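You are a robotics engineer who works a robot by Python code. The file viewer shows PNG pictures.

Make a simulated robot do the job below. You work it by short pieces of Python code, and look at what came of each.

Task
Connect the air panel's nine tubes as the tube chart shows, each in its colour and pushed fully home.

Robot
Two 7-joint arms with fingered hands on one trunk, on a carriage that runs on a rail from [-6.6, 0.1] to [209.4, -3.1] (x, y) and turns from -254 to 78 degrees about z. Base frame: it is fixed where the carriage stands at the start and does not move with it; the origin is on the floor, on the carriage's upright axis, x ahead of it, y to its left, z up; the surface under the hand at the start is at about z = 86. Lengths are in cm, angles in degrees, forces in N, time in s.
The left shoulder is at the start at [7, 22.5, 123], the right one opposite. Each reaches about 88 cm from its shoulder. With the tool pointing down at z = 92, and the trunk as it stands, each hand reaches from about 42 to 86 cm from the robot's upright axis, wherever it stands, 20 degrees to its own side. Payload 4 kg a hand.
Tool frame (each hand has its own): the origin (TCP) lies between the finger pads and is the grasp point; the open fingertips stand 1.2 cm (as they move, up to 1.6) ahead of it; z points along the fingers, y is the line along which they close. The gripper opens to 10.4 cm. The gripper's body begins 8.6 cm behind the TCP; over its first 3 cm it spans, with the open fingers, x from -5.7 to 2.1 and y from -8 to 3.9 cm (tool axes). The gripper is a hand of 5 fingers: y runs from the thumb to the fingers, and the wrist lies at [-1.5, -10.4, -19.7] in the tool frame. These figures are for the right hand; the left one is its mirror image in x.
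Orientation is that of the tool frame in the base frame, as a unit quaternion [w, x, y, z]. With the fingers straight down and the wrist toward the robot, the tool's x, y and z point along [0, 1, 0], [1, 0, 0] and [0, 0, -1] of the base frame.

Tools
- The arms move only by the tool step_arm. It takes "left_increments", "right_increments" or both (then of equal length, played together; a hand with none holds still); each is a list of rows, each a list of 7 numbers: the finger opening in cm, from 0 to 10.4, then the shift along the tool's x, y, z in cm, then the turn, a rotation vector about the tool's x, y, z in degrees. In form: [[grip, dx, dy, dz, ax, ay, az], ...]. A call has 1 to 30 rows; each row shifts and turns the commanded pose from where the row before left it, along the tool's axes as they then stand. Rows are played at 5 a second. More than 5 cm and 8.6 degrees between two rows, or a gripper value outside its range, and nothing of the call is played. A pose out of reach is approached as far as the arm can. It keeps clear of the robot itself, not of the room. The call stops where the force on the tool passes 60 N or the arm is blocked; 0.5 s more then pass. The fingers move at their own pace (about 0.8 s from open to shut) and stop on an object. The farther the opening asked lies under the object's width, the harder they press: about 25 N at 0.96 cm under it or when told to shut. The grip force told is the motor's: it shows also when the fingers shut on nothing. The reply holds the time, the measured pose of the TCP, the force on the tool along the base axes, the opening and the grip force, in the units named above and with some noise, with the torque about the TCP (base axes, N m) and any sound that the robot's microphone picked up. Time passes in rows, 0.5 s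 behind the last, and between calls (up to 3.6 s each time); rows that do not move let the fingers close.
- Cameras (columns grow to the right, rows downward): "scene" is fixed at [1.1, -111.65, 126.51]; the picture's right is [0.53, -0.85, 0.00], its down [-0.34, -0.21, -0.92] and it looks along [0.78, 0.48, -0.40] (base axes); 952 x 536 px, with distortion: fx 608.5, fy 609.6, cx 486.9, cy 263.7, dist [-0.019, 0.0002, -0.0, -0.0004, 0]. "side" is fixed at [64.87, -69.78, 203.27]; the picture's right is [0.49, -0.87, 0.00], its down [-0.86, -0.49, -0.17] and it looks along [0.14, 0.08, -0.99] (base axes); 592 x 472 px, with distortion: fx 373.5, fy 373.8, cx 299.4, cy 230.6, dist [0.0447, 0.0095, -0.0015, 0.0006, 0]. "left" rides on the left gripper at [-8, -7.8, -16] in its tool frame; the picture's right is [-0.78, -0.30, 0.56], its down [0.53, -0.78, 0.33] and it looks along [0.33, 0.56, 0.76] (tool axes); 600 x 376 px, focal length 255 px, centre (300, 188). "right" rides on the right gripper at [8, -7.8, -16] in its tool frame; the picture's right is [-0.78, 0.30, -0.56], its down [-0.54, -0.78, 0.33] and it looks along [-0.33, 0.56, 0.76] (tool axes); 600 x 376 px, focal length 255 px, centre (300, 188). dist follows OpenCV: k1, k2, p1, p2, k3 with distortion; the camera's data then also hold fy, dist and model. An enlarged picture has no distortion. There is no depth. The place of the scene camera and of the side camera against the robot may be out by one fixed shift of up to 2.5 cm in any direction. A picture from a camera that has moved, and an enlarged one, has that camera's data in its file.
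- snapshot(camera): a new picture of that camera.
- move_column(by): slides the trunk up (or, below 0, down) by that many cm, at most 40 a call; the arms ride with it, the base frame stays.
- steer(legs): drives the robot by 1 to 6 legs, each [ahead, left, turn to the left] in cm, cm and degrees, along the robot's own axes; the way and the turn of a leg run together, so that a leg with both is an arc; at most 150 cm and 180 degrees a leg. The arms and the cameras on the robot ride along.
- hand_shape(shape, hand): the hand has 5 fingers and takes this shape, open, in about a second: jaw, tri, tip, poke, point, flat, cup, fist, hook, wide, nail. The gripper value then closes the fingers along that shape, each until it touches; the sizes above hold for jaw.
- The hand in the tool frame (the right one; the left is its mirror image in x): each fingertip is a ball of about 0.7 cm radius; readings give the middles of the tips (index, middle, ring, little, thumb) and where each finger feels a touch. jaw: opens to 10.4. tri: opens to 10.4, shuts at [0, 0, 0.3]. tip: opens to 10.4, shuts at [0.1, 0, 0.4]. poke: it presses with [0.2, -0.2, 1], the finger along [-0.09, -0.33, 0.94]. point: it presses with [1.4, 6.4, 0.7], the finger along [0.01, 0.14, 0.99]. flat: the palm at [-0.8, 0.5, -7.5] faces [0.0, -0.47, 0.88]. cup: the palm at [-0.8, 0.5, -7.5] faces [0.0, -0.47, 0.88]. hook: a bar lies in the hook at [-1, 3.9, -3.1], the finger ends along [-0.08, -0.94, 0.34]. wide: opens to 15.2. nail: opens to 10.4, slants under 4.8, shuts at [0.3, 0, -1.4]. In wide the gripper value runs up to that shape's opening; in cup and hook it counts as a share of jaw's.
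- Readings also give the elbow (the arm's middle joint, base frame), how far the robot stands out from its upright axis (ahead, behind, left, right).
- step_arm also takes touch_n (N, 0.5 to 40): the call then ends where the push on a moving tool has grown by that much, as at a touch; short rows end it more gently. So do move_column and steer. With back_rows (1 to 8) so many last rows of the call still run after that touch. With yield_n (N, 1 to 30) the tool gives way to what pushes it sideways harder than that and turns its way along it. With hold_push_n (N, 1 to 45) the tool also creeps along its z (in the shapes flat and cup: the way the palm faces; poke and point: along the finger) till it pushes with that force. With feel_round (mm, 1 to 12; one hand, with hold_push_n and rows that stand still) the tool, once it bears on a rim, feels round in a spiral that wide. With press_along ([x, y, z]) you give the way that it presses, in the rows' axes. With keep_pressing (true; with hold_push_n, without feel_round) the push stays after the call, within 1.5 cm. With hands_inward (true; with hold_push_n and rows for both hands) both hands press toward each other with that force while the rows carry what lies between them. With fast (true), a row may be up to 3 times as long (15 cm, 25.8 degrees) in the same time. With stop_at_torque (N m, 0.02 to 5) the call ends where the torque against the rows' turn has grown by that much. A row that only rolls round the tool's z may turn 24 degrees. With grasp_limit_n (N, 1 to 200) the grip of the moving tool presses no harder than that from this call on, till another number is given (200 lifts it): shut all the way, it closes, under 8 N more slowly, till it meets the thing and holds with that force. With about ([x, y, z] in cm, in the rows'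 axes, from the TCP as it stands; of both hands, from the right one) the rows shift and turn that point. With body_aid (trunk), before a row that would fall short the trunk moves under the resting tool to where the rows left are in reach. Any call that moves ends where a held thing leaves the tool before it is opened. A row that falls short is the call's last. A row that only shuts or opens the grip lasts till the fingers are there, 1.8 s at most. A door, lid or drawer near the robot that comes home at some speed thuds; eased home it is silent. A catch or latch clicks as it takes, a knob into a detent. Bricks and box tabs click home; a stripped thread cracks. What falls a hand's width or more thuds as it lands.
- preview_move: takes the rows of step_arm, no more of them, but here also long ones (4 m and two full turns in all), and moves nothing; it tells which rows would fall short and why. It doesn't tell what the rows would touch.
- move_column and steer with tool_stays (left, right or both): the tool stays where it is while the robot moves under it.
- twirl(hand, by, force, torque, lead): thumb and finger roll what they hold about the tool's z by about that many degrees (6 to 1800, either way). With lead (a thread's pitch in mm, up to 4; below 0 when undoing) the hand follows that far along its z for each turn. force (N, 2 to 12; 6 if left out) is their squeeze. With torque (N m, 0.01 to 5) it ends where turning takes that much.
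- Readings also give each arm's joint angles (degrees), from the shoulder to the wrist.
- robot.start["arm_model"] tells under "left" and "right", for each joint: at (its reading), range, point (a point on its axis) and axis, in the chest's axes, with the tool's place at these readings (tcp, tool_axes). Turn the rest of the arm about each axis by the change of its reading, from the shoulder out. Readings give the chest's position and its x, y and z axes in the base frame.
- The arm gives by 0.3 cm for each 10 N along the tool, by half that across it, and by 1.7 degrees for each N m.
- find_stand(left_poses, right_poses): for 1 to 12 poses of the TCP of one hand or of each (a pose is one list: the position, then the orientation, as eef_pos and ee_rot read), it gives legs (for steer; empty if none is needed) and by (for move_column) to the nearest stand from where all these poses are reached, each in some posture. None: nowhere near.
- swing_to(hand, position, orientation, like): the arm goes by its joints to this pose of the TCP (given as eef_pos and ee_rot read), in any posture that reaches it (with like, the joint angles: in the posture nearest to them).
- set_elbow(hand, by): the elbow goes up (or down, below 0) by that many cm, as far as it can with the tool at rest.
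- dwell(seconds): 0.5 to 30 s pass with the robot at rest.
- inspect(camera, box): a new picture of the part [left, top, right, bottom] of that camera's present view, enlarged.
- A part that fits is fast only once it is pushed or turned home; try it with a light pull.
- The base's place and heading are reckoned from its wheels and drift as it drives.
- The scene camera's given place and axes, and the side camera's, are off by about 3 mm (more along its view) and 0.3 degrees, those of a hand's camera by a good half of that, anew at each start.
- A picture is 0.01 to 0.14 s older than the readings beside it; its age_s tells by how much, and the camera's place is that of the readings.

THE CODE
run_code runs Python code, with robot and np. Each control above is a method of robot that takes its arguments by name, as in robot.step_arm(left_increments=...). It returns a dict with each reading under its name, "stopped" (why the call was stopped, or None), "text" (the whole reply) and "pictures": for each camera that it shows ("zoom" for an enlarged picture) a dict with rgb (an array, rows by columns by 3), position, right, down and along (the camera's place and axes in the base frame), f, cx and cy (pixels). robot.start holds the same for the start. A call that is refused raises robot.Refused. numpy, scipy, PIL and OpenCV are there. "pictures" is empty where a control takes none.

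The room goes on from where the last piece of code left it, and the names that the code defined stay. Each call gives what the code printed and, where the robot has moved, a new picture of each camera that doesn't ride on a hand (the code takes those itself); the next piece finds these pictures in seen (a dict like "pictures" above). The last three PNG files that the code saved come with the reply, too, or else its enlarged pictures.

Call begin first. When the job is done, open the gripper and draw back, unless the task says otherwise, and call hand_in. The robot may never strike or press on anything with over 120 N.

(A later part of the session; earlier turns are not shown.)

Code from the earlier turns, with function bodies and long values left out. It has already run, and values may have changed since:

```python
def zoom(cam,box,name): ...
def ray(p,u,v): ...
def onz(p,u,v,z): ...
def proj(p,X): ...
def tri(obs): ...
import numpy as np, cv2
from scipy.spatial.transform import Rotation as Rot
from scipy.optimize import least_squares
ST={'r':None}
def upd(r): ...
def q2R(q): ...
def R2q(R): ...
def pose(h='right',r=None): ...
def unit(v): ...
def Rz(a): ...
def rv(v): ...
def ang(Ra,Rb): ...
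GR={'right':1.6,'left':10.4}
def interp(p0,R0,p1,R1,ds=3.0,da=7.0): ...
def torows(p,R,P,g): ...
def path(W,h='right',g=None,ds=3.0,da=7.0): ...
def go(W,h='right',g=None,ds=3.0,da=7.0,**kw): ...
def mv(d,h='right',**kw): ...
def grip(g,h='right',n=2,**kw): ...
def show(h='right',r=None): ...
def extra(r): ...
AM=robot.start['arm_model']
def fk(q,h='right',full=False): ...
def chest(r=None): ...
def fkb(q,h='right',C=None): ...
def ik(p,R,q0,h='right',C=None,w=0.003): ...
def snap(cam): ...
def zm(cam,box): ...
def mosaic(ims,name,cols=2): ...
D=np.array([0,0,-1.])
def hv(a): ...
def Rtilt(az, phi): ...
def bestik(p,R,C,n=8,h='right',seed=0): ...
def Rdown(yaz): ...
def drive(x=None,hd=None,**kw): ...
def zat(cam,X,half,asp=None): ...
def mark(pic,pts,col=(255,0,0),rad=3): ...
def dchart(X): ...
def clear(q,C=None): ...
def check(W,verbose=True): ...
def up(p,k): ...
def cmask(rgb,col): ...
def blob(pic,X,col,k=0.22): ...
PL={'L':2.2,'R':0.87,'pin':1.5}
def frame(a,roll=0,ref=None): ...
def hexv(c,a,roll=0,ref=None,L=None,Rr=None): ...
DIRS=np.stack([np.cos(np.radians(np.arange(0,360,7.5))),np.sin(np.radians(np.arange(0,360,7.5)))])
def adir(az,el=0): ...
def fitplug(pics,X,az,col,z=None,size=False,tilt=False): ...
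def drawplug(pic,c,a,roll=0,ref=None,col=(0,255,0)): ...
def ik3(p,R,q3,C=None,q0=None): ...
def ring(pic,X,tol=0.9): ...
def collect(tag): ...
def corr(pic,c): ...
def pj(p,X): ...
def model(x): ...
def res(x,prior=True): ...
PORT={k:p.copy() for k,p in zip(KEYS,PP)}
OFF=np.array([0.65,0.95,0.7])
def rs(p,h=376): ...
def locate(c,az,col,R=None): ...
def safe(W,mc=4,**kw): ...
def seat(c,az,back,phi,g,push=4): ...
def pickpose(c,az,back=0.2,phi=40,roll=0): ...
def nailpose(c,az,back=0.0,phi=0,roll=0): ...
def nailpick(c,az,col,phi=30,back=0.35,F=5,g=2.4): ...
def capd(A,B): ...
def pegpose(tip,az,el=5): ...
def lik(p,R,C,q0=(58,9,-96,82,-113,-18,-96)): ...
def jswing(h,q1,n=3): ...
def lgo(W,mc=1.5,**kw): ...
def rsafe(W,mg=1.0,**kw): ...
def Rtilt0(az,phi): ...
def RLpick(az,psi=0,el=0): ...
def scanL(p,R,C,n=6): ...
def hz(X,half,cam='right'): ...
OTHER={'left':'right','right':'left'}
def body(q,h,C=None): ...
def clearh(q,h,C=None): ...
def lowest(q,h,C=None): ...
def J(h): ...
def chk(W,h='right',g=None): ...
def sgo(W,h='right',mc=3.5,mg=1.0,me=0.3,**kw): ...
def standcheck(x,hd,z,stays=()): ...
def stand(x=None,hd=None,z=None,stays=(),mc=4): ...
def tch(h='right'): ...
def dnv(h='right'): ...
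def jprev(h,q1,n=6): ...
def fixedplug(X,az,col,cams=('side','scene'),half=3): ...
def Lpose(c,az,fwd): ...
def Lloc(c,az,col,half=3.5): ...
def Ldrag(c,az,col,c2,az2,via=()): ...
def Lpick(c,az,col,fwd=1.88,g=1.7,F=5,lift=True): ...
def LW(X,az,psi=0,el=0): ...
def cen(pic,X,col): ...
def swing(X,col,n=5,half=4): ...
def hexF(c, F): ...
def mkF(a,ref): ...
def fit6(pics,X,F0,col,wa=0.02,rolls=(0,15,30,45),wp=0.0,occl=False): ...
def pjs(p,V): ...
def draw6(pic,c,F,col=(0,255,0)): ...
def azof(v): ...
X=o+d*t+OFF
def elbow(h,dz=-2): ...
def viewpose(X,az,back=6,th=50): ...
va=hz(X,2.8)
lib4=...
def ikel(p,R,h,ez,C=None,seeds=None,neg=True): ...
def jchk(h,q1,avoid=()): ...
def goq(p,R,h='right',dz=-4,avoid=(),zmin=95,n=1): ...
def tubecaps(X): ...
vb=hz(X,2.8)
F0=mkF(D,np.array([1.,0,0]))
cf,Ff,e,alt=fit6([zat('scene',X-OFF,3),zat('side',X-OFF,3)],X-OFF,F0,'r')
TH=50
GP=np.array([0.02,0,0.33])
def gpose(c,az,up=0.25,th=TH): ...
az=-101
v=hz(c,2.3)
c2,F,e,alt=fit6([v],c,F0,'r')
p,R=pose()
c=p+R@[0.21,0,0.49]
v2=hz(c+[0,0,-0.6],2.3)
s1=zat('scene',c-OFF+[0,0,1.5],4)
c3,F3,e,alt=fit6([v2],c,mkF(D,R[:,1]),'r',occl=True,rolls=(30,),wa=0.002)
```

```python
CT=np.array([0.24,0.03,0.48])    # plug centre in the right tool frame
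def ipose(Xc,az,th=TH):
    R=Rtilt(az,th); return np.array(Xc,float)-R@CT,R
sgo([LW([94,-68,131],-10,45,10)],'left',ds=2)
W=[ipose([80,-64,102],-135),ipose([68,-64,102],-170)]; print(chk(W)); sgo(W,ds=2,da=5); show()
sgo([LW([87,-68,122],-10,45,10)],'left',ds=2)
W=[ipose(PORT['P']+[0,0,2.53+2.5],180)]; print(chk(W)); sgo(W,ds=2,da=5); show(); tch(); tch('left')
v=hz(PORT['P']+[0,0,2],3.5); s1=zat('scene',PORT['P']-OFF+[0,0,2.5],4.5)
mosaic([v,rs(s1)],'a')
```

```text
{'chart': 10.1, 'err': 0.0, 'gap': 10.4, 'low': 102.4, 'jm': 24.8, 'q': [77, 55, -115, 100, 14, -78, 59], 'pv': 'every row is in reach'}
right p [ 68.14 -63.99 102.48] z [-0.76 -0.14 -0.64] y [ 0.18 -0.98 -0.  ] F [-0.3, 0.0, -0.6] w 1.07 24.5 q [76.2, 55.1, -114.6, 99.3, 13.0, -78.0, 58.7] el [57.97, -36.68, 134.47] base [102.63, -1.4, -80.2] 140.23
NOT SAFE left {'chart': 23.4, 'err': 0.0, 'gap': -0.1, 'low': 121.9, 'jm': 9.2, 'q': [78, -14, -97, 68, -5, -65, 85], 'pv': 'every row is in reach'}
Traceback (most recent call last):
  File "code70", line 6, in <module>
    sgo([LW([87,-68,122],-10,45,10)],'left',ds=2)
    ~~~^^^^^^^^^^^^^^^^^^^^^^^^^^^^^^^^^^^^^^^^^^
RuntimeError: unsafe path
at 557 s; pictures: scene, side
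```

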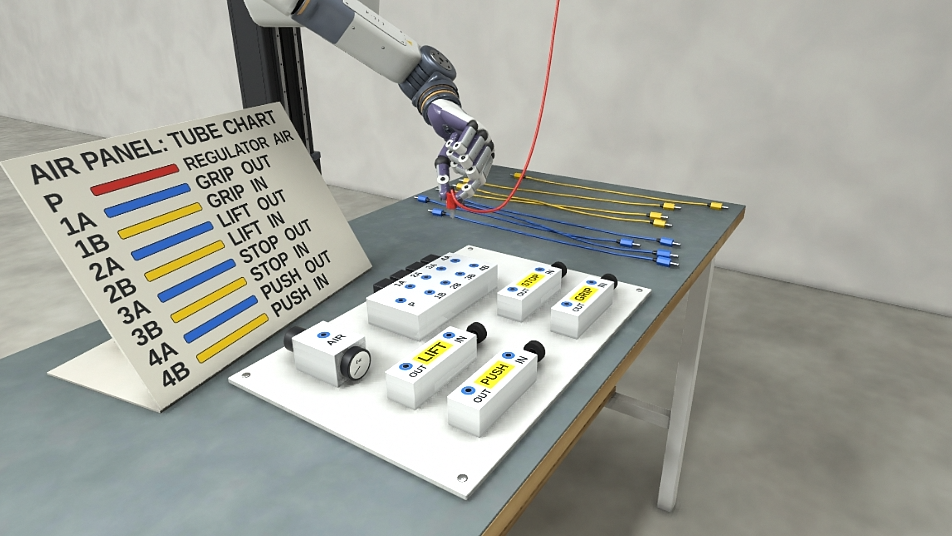

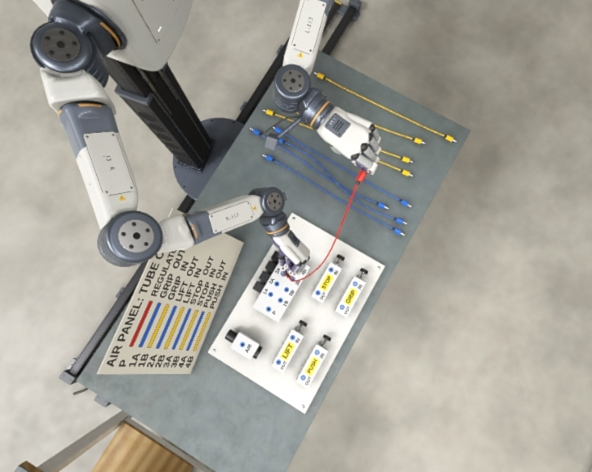

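```python
def hingeL(p,R): return p+R@(np.array([-0.3,-0.2,-1.0])+[-3.8,0,0.2])
def hingeR(p,R): return p+R@(CT-1.93*np.array([np.sin(np.radians(TH)),0,np.cos(np.radians(TH))]))
def both(WL,WR,ds=2,da=5,tether=True,mg=1.5,mc=3.5,run=True):
    S_={h:pose(h) for h in OTHER}; PP={'left':[],'right':[]}
    for wl,wr in zip(WL,WR):
        T={'left':wl or S_['left'],'right':wr or S_['right']}
        n=max(len(interp(*S_[h],*T[h],ds,da)) for h in OTHER)
        for h in OTHER:
            (p0,R0),(p1,R1)=S_[h],T[h]; w=Rot.from_matrix(R0.T@R1).as_rotvec(degrees=True)
            PP[h]+=[(p0+(p1-p0)*i/n,R0@rv(w*i/n)) for i in range(1,n+1)]
        S_=T
    Q={h:J(h) for h in OTHER}; o=dict(chart=99,err=0,gap=99,low=999,span=0)
    for i in range(len(PP['left'])):
        for h in OTHER:
            Q[h],e=ik(*PP[h][i],Q[h],h); o['err']=max(o['err'],e); o['chart']=min(o['chart'],clearh(Q[h],h)); o['low']=min(o['low'],lowest(Q[h],h))
        o['gap']=min(o['gap'],capd(body(Q['left'],'left'),body(Q['right'],'right'))[0]); o['span']=max(o['span'],np.linalg.norm(hingeL(*PP['left'][i])-hingeR(*PP['right'][i])))
    o={k:round(float(v),1) for k,v in o.items()}
    if not run: return o
    if o['chart']<mc or o['err']>0.3 or o['gap']<mg or o['low']<88 or (tether and o['span']>42.5): print('BOTH NOT SAFE',o); raise RuntimeError('unsafe')
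    rows={h:torows(*pose(h),PP[h],GR[h]) for h in OTHER}
    for i in range(0,len(rows['left']),30):
        r=upd(robot.step_arm(left_increments=rows['left'][i:i+30],right_increments=rows['right'][i:i+30]))
        if r['stopped']: break
    return o
print(both([LW([91,-70,119],-10,45,10)],[ipose(PORT['P']+[0,0,2.53+2.5],180)])); show(); tch(); tch('left')
v=hz(PORT['P']+[0,0,2],3.5); s1=zat('scene',PORT['P']-OFF+[0,0,2.5],4.5)
mosaic([v,rs(s1)],'a')
```

```text
{'chart': 9.1, 'err': 0.0, 'gap': 10.0, 'low': 99.8, 'span': 37.1}
right p [ 57.23 -63.07  96.51] z [-0.77 -0.   -0.64] y [-0. -1.  0.] F [0.6, 0.3, 0.3] w 1.07 24.8 q [69.5, 58.5, -115.3, 86.0, 12.4, -69.1, 65.5] el [56.64, -34.3, 132.42] base [102.63, -1.4, -80.2] 139.97
   r touch [[0.17, 0.7, 0.3], [0.22, -0.6, 0.22]]  tips [0.21, 1.11, 0.4] [0.26, -0.98, 0.23] w 1.07 24.8 F [0.6, 0.3, 0.3]
   l touch [[-0.31, -0.04, -0.8], [-0.28, -0.38, -1.13]]  tips [-0.44, 0.39, -1.41] [-0.3, -0.89, -1.49] w 0.0 15.2 F [0.2, 0.0, 0.2]
at 559 s; pictures: scene, side, a.png
```

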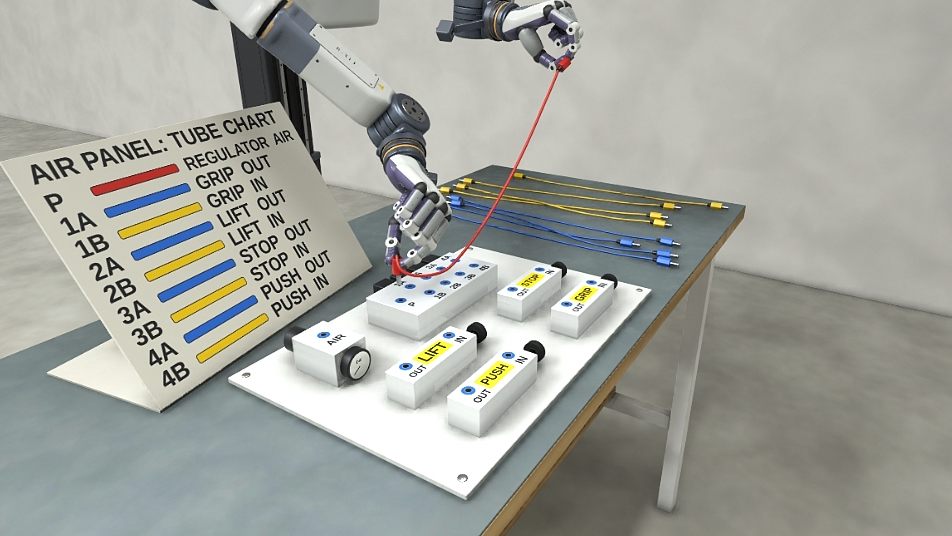

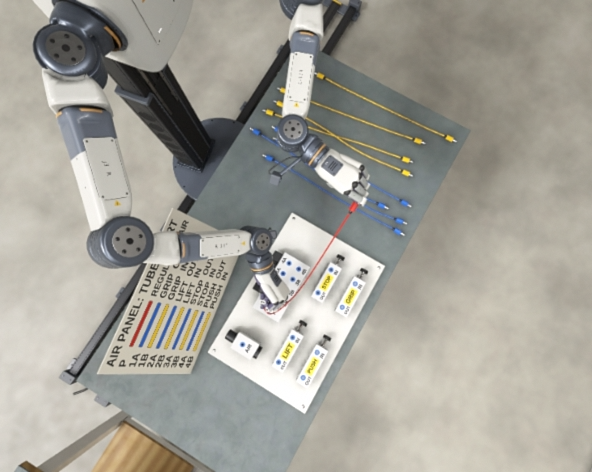

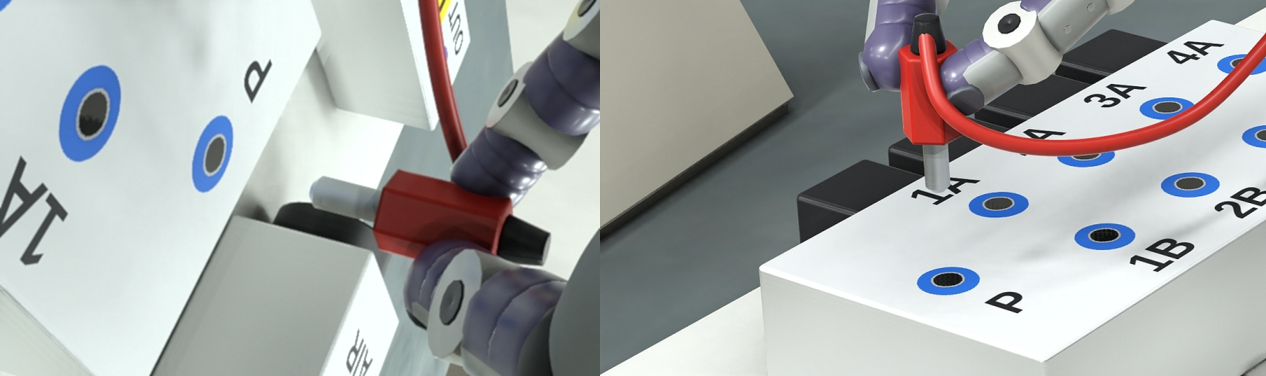

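```python
lib5=r'''
def ringshift(pic,keys,extra=np.zeros(3),tol=0.9):
    # shift the camera so that seen rings sit on PORT; returns the shifted picture and the ports used
    q=dict(pic); q['position']=pic['position']+extra; obs=[]
    for k in keys:
        o=ring(q,PORT[k],tol)
        if o: obs.append((k,pjs(q,o[0])[0]))
    if not obs: return None,[]
    def f(d):
        w=dict(q); w['position']=q['position']+d; e=[]
        for k,uv in obs:
            dist=(PORT[k]-w['position'])@w['along']; e+=list((pjs(w,PORT[k])[0]-uv)*dist/w['f']*(1 if k==keys[0] else 0.5)/0.02)
        return np.r_[e,d/[0.6,0.6,0.12]]
    d=least_squares(f,np.zeros(3)).x; q['position']=q['position']+d; q['shift']=d+extra
    return q,[k for k,_ in obs]
def inhand(v,col,n0=0.0,y0=0.04,r=None):
    p,R=pose('right',r); A0=np.array([np.sin(np.radians(TH)),0,np.cos(np.radians(TH))]); N0=np.array([-A0[2],0,A0[0]])
    X=p+R@CT; b=blob(v,X,col); sup=(b[0]@DIRS).max(0)+0.5; F0=mkF(R@A0,R@N0)
    def FF(x): return F0@rv([x[3],x[4],0])@rv([0,0,x[5]])
    def f(x):
        e=((pjs(v,hexF(x[:3],FF(x)))@DIRS).max(0)-sup)/b[1]; e=np.where(e>0,0.03*np.tanh(e/0.03),0.06*np.tanh(e/0.06))
        ct=R.T@(x[:3]-p); a=R.T@FF(x)[:,2]; g=ct-0.25*a
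        return np.r_[e/0.04,(g[1]-y0)/0.04,((g-GP)@N0-n0)/0.08,x[3]/4,x[4]/6,x[5]/3]
    best=None
    for dx in (0,0.2,-0.2):
        s=least_squares(f,np.r_[X+R@A0*dx,0,0,0],x_scale=[.1,.1,.1,3,3,5])
        if best is None or s.cost<best.cost: best=s
    s=best; return s.x[:3],FF(s.x),s.cost
def near(k,n=4): return sorted(PORT,key=lambda j:np.linalg.norm(PORT[j]-PORT[k]))[:n]
def measure(k,col,scene=True,half=2.6):
    upd(robot.dwell(seconds=0.5)); p,R=pose(); X=p+R@CT; mid=(X+PORT[k]-SH['d'])/2
    v=hz(mid,half); c,F,cost=inhand(v,col); q,used=ringshift(v,near(k),SH['d'])
    if q is None: q=dict(v); q['shift']=SH['d']; q['position']=v['position']+SH['d']; print('NO RING')
    d=q['shift']; SH['d']=d; tip=c+F[:,2]*(PL['L']/2+PL['pin']); rel=tip+d-PORT[k]
    print(k,'tip-port',rel,'axis',F[:,2],'rings',used,'shift',d,'intool',R.T@(c-p),'cost',round(cost,1))
    ims=[mark(draw6(q,c+d,F),[PORT[k]])]
    if scene:
        s=zat('scene',(c+d+PORT[k])/2-OFF,half); qs,us=ringshift(s,near(k),OFF)
        if qs is None: qs=dict(s); qs['position']=s['position']+OFF
        ims.append(rs(mark(draw6(qs,c+d,F),[PORT[k]])))
    return rel,c,F,ims
def aim(k,c,F,h,gain=1.0,off=(0,0)):
    # put the pin tip h above the port with the plug upright
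    p,R=pose(); tip=c+F[:,2]*(PL['L']/2+PL['pin']); ax=np.cross(F[:,2],D); Q=Rot.from_rotvec(ax*gain).as_matrix()
    T=PORT[k]-SH['d']+[off[0],off[1],h]; return T+Q@(p-tip),Q@R
'''
open('lib5.py','w').write(lib5); exec(lib5); SH={'d':np.zeros(3)}
rel,c,F,i1=measure('P','r',half=3.2)
sgo([aim('P',c,F,0.9)],ds=0.8,da=2)
rel,c,F,i2=measure('P','r'); mosaic(i1+i2,'a')
```

```text
P tip-port [-0.2   0.13  2.27] axis [-0.01  0.   -1.  ] rings ['P', '1A'] shift [-0.11  0.06  0.02] intool [ 0.39 -0.05  0.86] cost 8.7
P tip-port [-0.16 -0.14  0.75] axis [-0.11  0.02 -0.99] rings ['P', '1A'] shift [-0.13  0.01  0.03] intool [0.5  0.02 0.8 ] cost 19.5
at 561 s; pictures: scene, side, a.png
```

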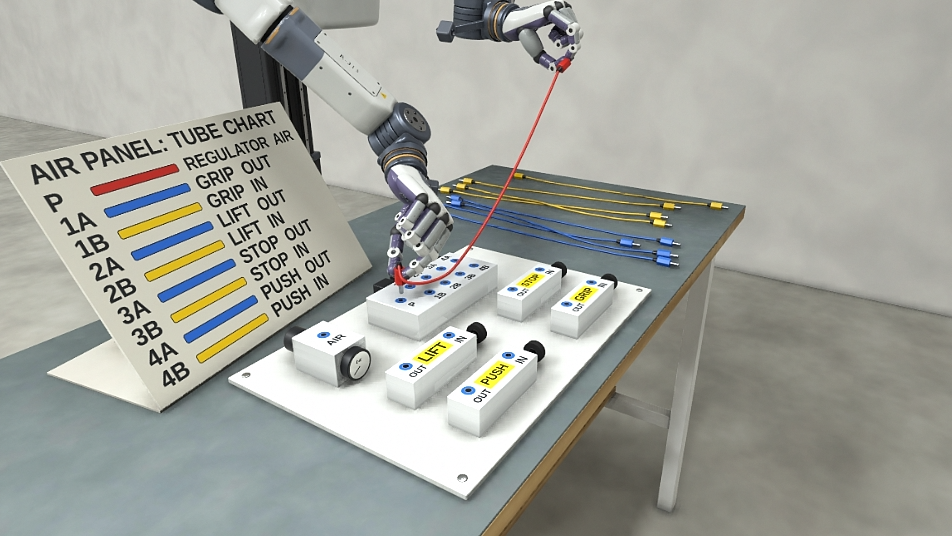

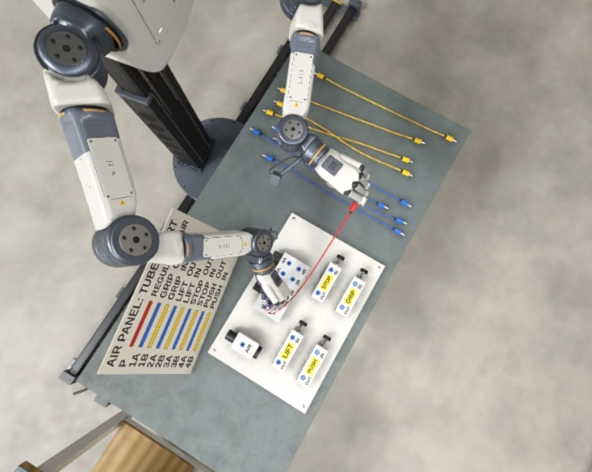

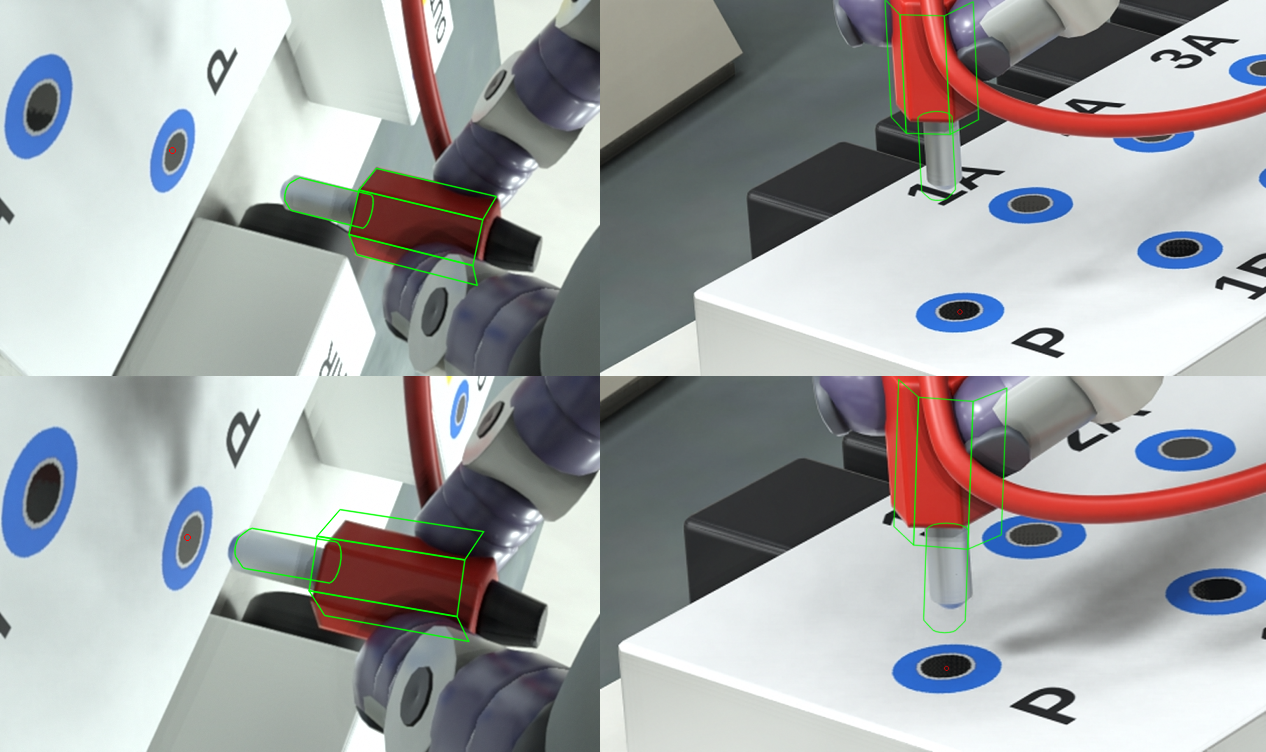

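```python
lib6=r'''
from scipy.ndimage import map_coordinates, gaussian_filter
def silpts(pic,c,F):
    # 3D samples (plug frame) on the outline of body and pin, with image normals
    L=PL['L']/2; t=np.radians(np.arange(6)*60); Vb=np.array([[PL['R']*np.cos(a),PL['R']*np.sin(a),s] for s in(-L,L) for a in t])
    t=np.radians(np.arange(0,360,10)); Vp=np.array([[r*np.cos(a),r*np.sin(a),s] for s,r in((L,.285),(L+PL['pin']-.14,.285),(L+PL['pin'],.17)) for a in t])
    out=[]; hulls=[]
    for V in (Vb,Vp):
        uv=pjs(pic,c+V@F.T); idx=cv2.convexHull(uv.astype(np.float32),returnPoints=False)[:,0]; hulls.append((V,uv,idx))
    s=pic['f']/((c-pic['position'])@pic['along'])
    for kind,(V,uv,idx) in enumerate(hulls):
        cen=uv[idx].mean(0); oh=hulls[1-kind][1][hulls[1-kind][2]].astype(np.float32); acc=0.0
        for i,j in zip(idx,np.roll(idx,-1)):
            d=uv[j]-uv[i]; ln=np.linalg.norm(d)
            if ln<1e-6: continue
            n=np.array([d[1],-d[0]])/ln; n=n if n@((uv[i]+uv[j])/2-cen)>0 else -n; step=(0.09 if kind==0 else 0.06)*s
            for a in np.arange(acc,ln,step):
                if kind==0 and min(a,ln-a)<0.06*s: continue
                P=V[i]+(V[j]-V[i])*a/ln; u=uv[i]+d*a/ln
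                if cv2.pointPolygonTest(oh,(float(u[0]),float(u[1])),True)>-0.08*s: continue
                if kind==0 and P[2]<-L+0.01 and abs(V[i][2]-V[j][2])<0.1 and np.hypot(*(u-pjs(pic,c-F[:,2]*(L+0.3))[0]))<0.5*s: continue
                out.append((kind,P,n))
            acc=(acc-ln)%step
    return out,s
def edgefit(pics,c,F,col,prior=None,Ts=(0.4,0.3,0.2,0.12,0.08,0.06)):
    maps=[(gaussian_filter(cmask(p['rgb'],col).astype(float),0.8),gaussian_filter(p['rgb'].astype(float),(0.8,0.8,0))) for p in pics]
    c=np.array(c,float); c00,F00=c.copy(),F.copy()
    for T in Ts:
        obs=[]
        for pic,(M,I) in zip(pics,maps):
            S_,s=silpts(pic,c,F); ts=np.arange(-T*s-2,T*s+2.01,0.5); Ps=[];Ns=[];Us=[]
            for kind,P,n in S_:
                u=pjs(pic,c+F@P)[0]; xy=u+ts[:,None]*n
                if xy.min()<1 or xy[:,0].max()>M.shape[1]-2 or xy[:,1].max()>M.shape[0]-2: continue
                co=[xy[:,1],xy[:,0]]; m=map_coordinates(M,co,order=1)
                if kind==0: g=-np.gradient(m); th=0.1
                else:
                    g=np.linalg.norm(np.gradient(np.stack([map_coordinates(I[...,k],co,order=1) for k in range(3)],1),axis=0),axis=1); th=4; g=np.where((m>0.2)&(m<0.8),0,g)
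                w=np.where(g>th,np.minimum(g,3*th)*np.exp(-0.5*(ts/(0.8*T*s))**2),0); w[1:-1]*=(g[1:-1]>=g[:-2])&(g[1:-1]>=g[2:]); w[0]=w[-1]=0
                if w.max()<=0: continue
                Ps.append(P); Ns.append(n); Us.append(u+ts[w.argmax()]*n)
            if Ps: obs.append((pic,np.array(Ps),np.array(Ns),np.array(Us),s))
        def f(x):
            G=F@rv(x[3:]); e=np.concatenate([((pjs(p,c+x[:3]+P@G.T)-U)*N).sum(1)/s for p,P,N,U,s in obs]); k=max(0.02,T/4)
            e=np.sign(e)*np.sqrt(np.log1p((e/k)**2)); w=Rot.from_matrix(F00.T@G).as_rotvec(degrees=True)
            return np.r_[e,(c+x[:3]-c00)/0.5,w/[6,6,5],[] if prior is None else prior(c+x[:3],G)]
        x=least_squares(f,np.zeros(6),x_scale=[.1,.1,.1,3,3,5],max_nfev=25).x; c=c+x[:3]; F=F@rv(x[3:])
    inl=[int((np.abs(((pjs(p,c+P@F.T)-U)*N).sum(1)/s)<0.03).sum()) for p,P,N,U,s in obs]
    return c,F,inl
HELD={'c':CT.copy(),'F':None}
def measure(k,col,scene=True,half=2.8):
    upd(robot.dwell(seconds=0.5)); p,R=pose()
    A0=np.array([np.sin(np.radians(TH)),0,np.cos(np.radians(TH))]); N0=np.array([-A0[2],0,A0[0]])
    X=p+R@HELD['c']; F=R@(HELD['F'] if HELD['F'] is not None else mkF(A0,N0)); mid=(X+[0,0,1]+PORT[k]-SH['d'])/2
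    v=hz(mid,half); q,used=ringshift(v,near(k),SH['d'])
    if q is None: q=dict(v); q['shift']=SH['d']; q['position']=v['position']+SH['d']; print('NO RING')
    d=q['shift']; SH['d']=d; pics=[q]; us=[]
    s=zat('scene',mid+d-OFF,half); qs,us=ringshift(s,near(k),SH.get('s',OFF))
    if qs is None: qs=dict(s); qs['position']=s['position']+SH.get('s',OFF)
    else: SH['s']=qs['shift']
    c,F,inl=edgefit([q],X+d,F,col,prior=lambda c_,G:[(R.T@(c_-d-p)-HELD['c'])@np.array([-.41,.4,.82])/0.05])
    if scene and us: c,F,inl=edgefit([q,qs],c,F,col)
    tip=c+F[:,2]*(PL['L']/2+PL['pin']); rel=tip-PORT[k]; HELD['c']=R.T@(c-d-p); HELD['F']=R.T@F
    print(k,'tip-port',rel,'axis',F[:,2],'rings',used,us,'shift',d,'intool',HELD['c'],'inliers',inl)
    return rel,c-d,F,[mark(draw6(q,c,F),[PORT[k]]),rs(mark(draw6(qs,c,F),[PORT[k]]))]
'''
open('lib6.py','w').write(lib6); exec(lib6); HELD['c']=np.array([0.45,-0.15,0.65])
rel,c,F,i1=measure('P','r'); 
sgo([aim('P',c,F,0.8)],ds=0.8,da=2)
rel,c,F,i2=measure('P','r'); mosaic(i1+i2,'a')
```

```text
P tip-port [0.32 0.12 0.87] axis [-0.   -0.03 -1.  ] rings ['P', '1A'] ['P', '1B', '2A'] shift [-0.11  0.01  0.03] intool [ 0.54 -0.34  0.56] inliers [61, 74]
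P tip-port [ 0.06 -0.07  0.75] axis [ 0. -0. -1.] rings ['P'] ['P', '1B', '2A'] shift [-0.02  0.06  0.02] intool [ 0.51 -0.17  0.56] inliers [67, 73]
at 563 s; pictures: scene, side, a.png
```

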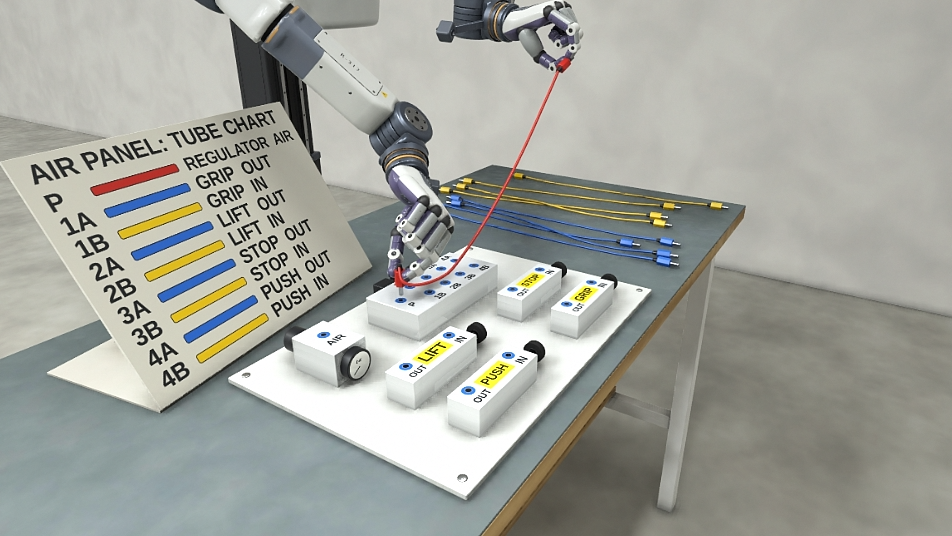

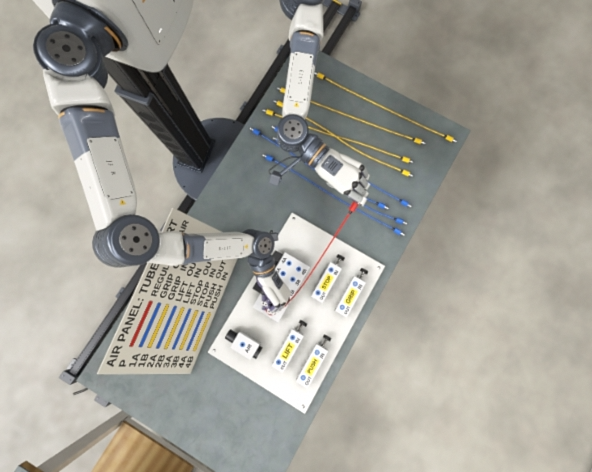

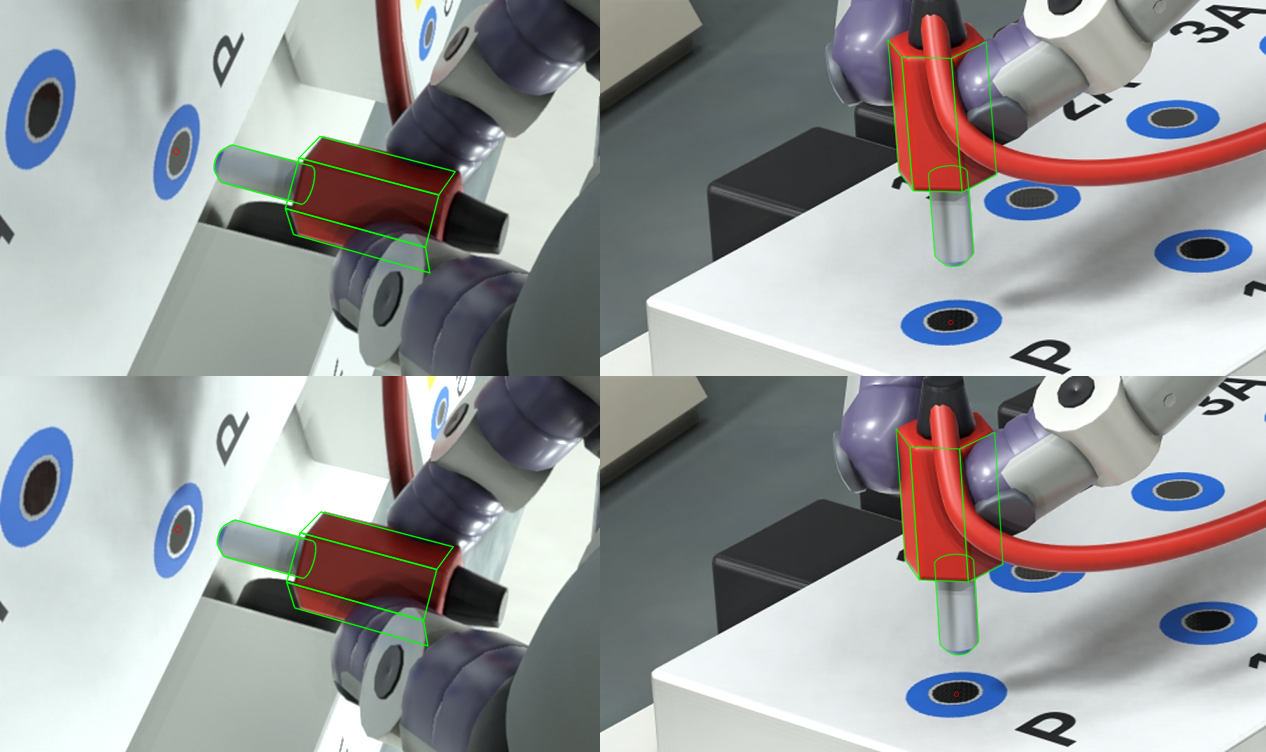

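```python
def step(d,n=1,h='right',**kw):
    R=pose(h)[1]; v=R.T@np.array(d,float)/n
    return upd(robot.step_arm(**{h+'_increments':[[GR[h],*map(float,v),0,0,0]]*n},**kw))
def sounds(r): return [l for l in r['text'].split('\n') if any(w in l.lower() for w in ('sound','click','heard','thud','snap','crack','felt','feel'))]
step([-rel[0],-rel[1],0]); z0=pose()[0][2]-rel[2]
for dz in (0.6,0.35,0.3,0.3,0.3):
    r=step([0,0,-dz],n=3,touch_n=4); s_=r['stopped']; snd=sounds(r); r=upd(robot.dwell(seconds=0.5)); print('depth',round(z0-pose()[0][2],2),r['right_mean force'],snd)
    if s_: break
tch(); p,R=pose(); v=hz(PORT['P']+[0,0,1.2],2.3); s1=zat('scene',PORT['P']-OFF+[0,0,1.2],2.5); mosaic([v,rs(s1)],'a')
```

```text
depth -0.26 [0.01, -0.09, 0.26] []
depth 0.1 [0.01, -0.64, 1.24] []
STOPPED: stopped in row 3 (right hand): the force on the tool changed by as much as was asked; the commanded pose now lies on the row's line, as far along as the tool got
depth 0.07 [0.2, -0.83, 2.01] []
   r touch [[0.02, 0.79, 0.3], [0.09, -0.47, 0.18]]  tips [0.06, 1.05, 0.28] [0.14, -1.0, 0.22] w 1.07 25.3 F [0.2, -0.83, 2.01]
at 568 s; pictures: scene, side, a.png
```

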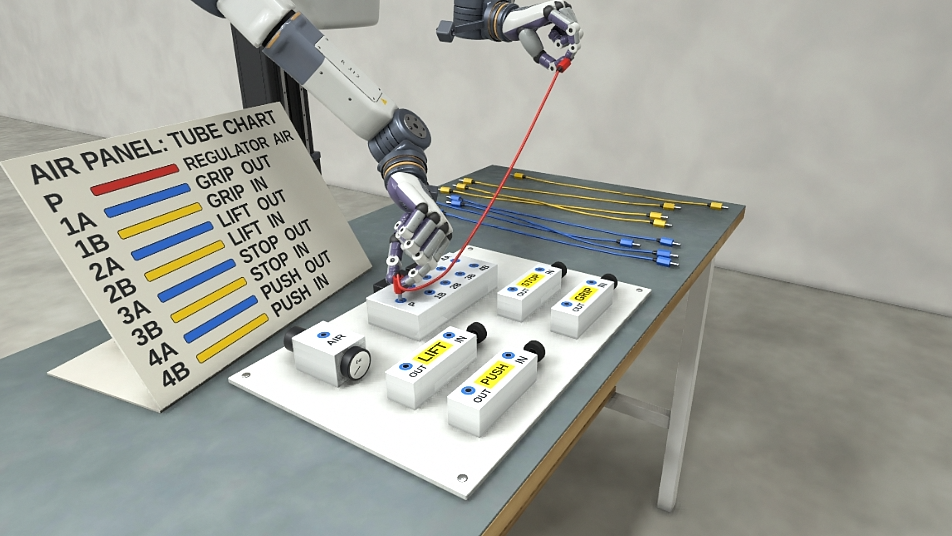

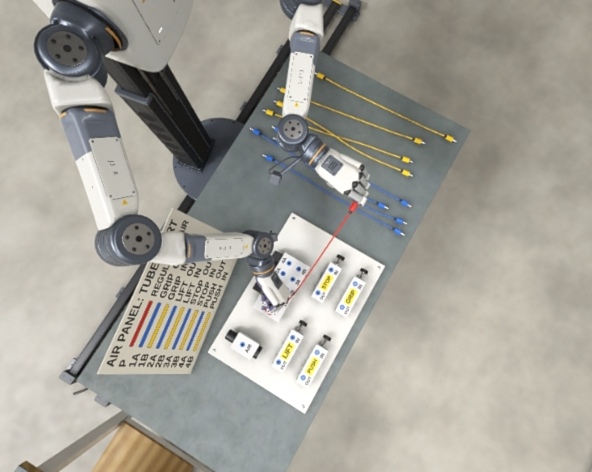

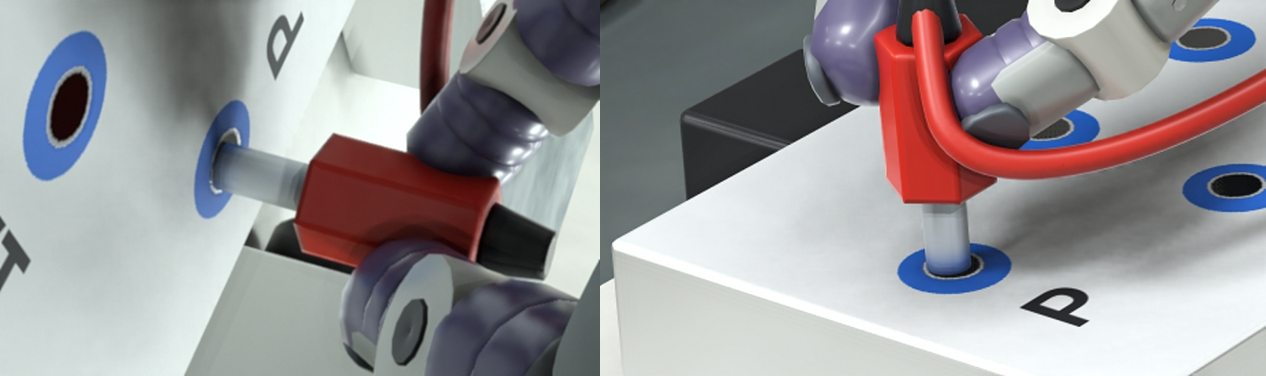

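```python
step([0,-0.08,0])
r=upd(robot.step_arm(right_increments=[[0,0,0,0,0,0,0]]*10,hold_push_n=8,feel_round=2,press_along=dnv())); extra(r); print('depth',round(z0-pose()[0][2],2)); tch()
p,R=pose(); v=hz(PORT['P']+[0,0,1.2],2.3); s1=zat('scene',PORT['P']-OFF+[0,0,1.2],2.5); mosaic([v,rs(s1)],'a')
```

```text
STOPPED: stopped in row 10 (right hand): it sank and bears again, or is held from two sides; the commanded pose is now the measured one
right_touch: [[0.12, 0.67, 0.35], -, -, -, [0.12, -0.66, 0.13]]
the right tool went since the first touch: [0.09, -0.12, -0.5]
stopped in row 10 (right hand): it sank and bears again, or is held from two sides; the commanded pose is now the measured one
depth 1.1
   r touch [[0.12, 0.67, 0.35], [0.12, -0.66, 0.13]]  tips [0.06, 1.05, 0.28] [0.14, -1.0, 0.22] w 1.06 25.0 F [0.22, -1.22, 4.14]
at 572 s; pictures: scene, side, a.png
```

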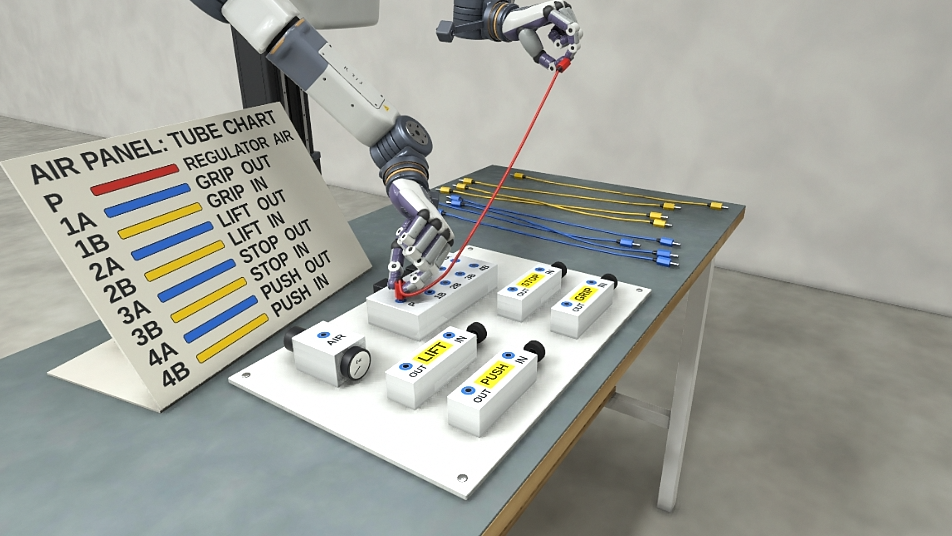

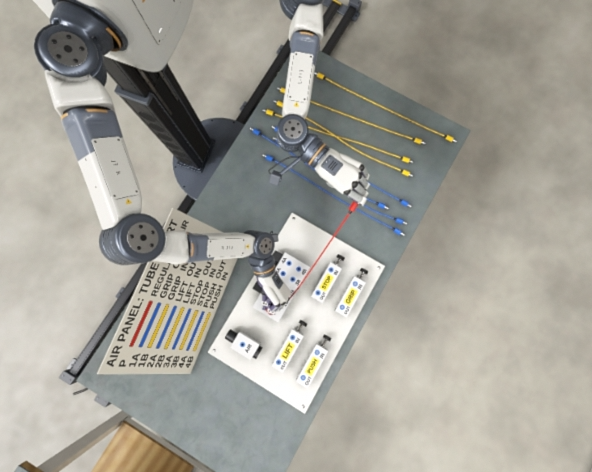

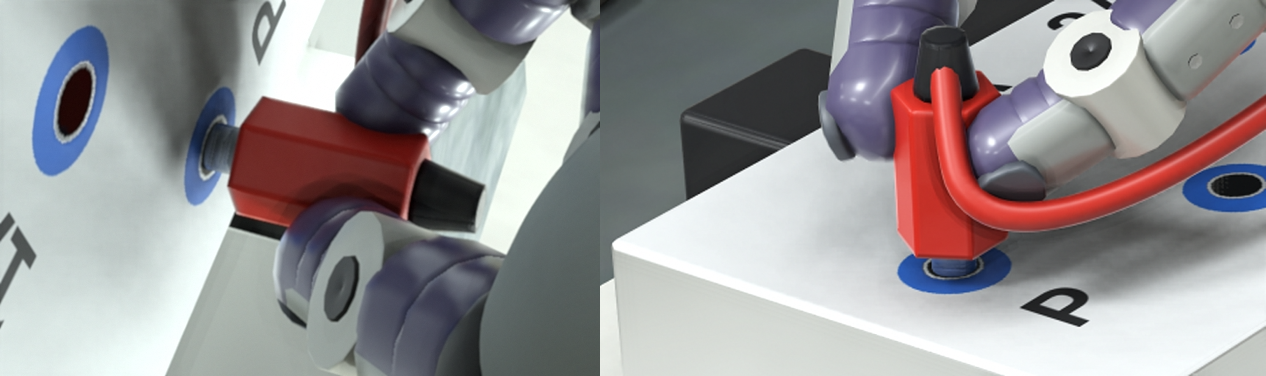

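```python
for Fp in (12,17,22):
    r=upd(robot.step_arm(right_increments=[[0,0,0,0,0,0,0]]*8,hold_push_n=Fp,press_along=dnv())); print(Fp,'depth',round(z0-pose()[0][2],2),r['right_mean force'],sounds(r)); tch()
    if sounds(r): break
p,R=pose(); v=hz(PORT['P']+[0,0,1.2],2.3); s1=zat('scene',PORT['P']-OFF+[0,0,1.2],2.5); mosaic([v,rs(s1)],'a')
```

```text
12 depth 1.13 [0.38, 0.58, 9.48] []
   r touch [[0.15, 0.67, 0.33], [0.0, -0.49, 0.25]]  tips [0.06, 1.05, 0.28] [-0.16, -1.08, 0.26] w 1.06 24.9 F [0.38, 0.58, 9.48]
17 depth 1.46 [0.82, 0.87, 15.24] []
   r touch [[0.09, 0.77, 0.33], [-0.13, -0.48, 0.18]]  tips [0.06, 1.05, 0.28] [-0.18, -1.0, 0.22] w 1.06 25.1 F [0.82, 0.87, 15.24]
22 depth 1.55 [1.35, 1.84, 19.19] []
   r touch [[0.09, 0.8, 0.24], [-0.17, -0.6, 0.18]]  tips [0.06, 1.05, 0.28] [-0.37, -0.99, 0.22] w 1.07 25.0 F [1.35, 1.84, 19.19]
at 578 s; pictures: scene, side, a.png
```

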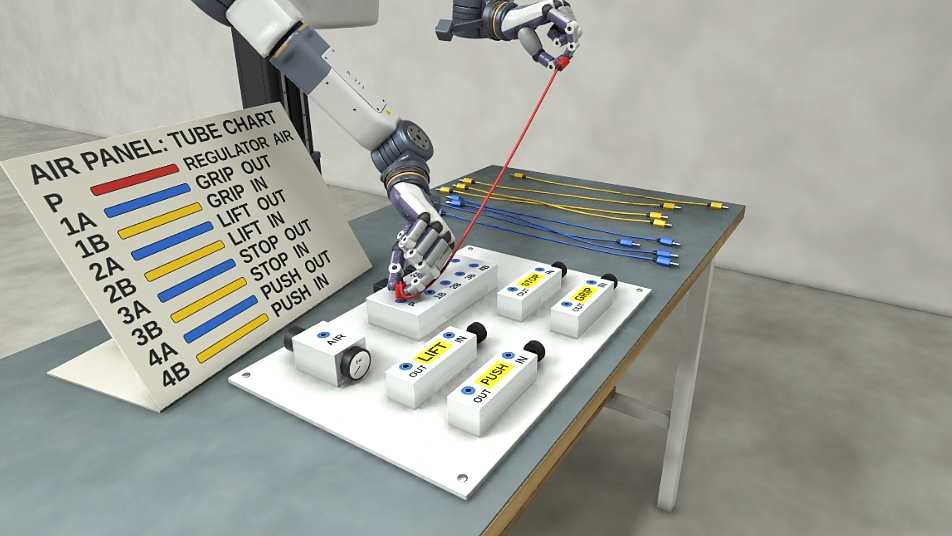

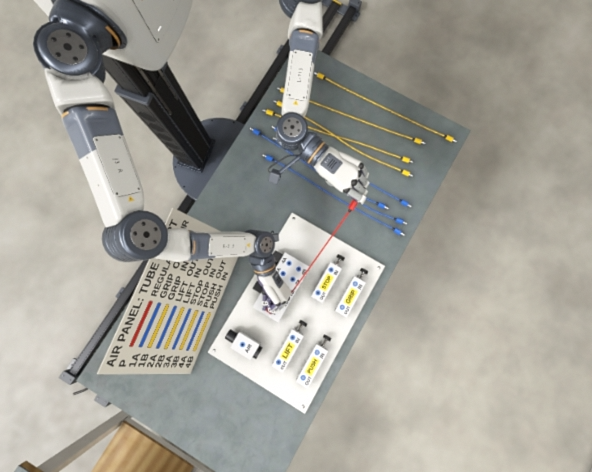

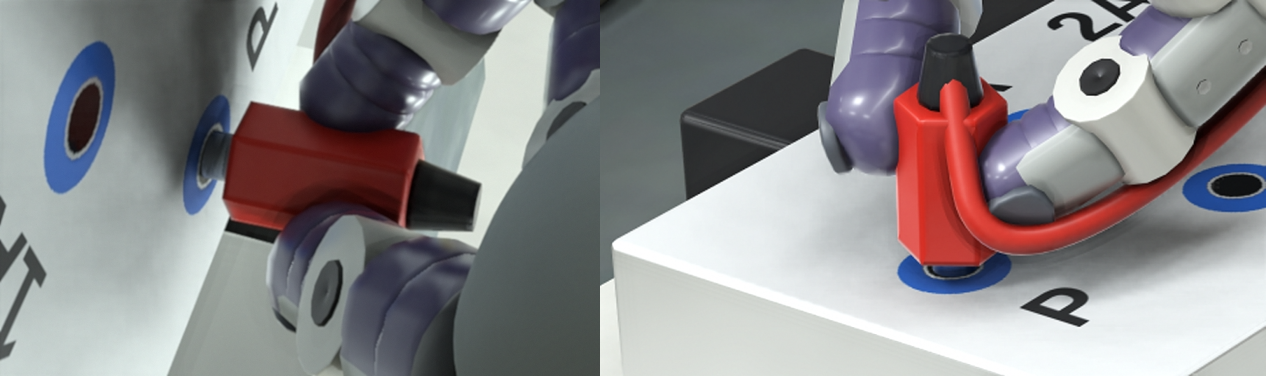

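```python
step([0,0,0.45],n=2); tch('left')
sgo([LW([88,-71,113],-10,45,10)],'left',ds=1.5); tch('left'); tch()
ims=[]
for Fp in (22,27,32):
    r=upd(robot.step_arm(right_increments=[[0,0,0,0,0,0,0]]*8,hold_push_n=Fp,press_along=dnv())); print(Fp,'depth',round(z0-pose()[0][2],2),r['right_mean force'],sounds(r)); tch()
    ims.append(hz(PORT['P']+[0,0,1.2],2.0))
    if sounds(r): break
s1=zat('scene',PORT['P']-OFF+[0,0,1.2],2.5); mosaic(ims+[rs(s1)],'a')
```

```text
l touch [[-0.28, -0.06, -0.88], [-0.29, -0.43, -1.06]]  tips [-0.44, 0.39, -1.41] [-0.3, -0.89, -1.49] w 0.0 14.9 F [-0.6, -0.4, 0.0]
miss 0.37 0.1
   l touch [[-0.28, 0.01, -0.93], [-0.27, -0.37, -1.11]]  tips [-0.44, 0.39, -1.41] [-0.3, -0.89, -1.49] w 0.0 14.6 F [-0.2, -0.2, 0.2]
   r touch [[0.08, 0.67, 0.36], [-0.25, -0.6, 0.26]]  tips [0.06, 1.05, 0.28] [-0.29, -1.02, 0.16] w 1.07 25.0 F [0.5, 0.9, 14.5]
22 depth 1.67 [0.77, 1.0, 19.18] []
   r touch [[0.15, 0.71, 0.31], [-0.56, -0.51, 0.18]]  tips [0.06, 1.05, 0.28] [-0.55, -0.98, 0.11] w 1.06 24.7 F [0.77, 1.0, 19.18]
27 depth 2.34 [2.0, 1.6, 22.53] ['heard: snap']
   r touch [[-0.08, 0.7, 0.31], [-0.65, -0.55, 0.1]]  tips [0.14, 1.03, 0.3] [-0.74, -0.99, 0.12] w 1.09 24.9 F [2.0, 1.6, 22.53]
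at 584 s; pictures: scene, side, a.png
```

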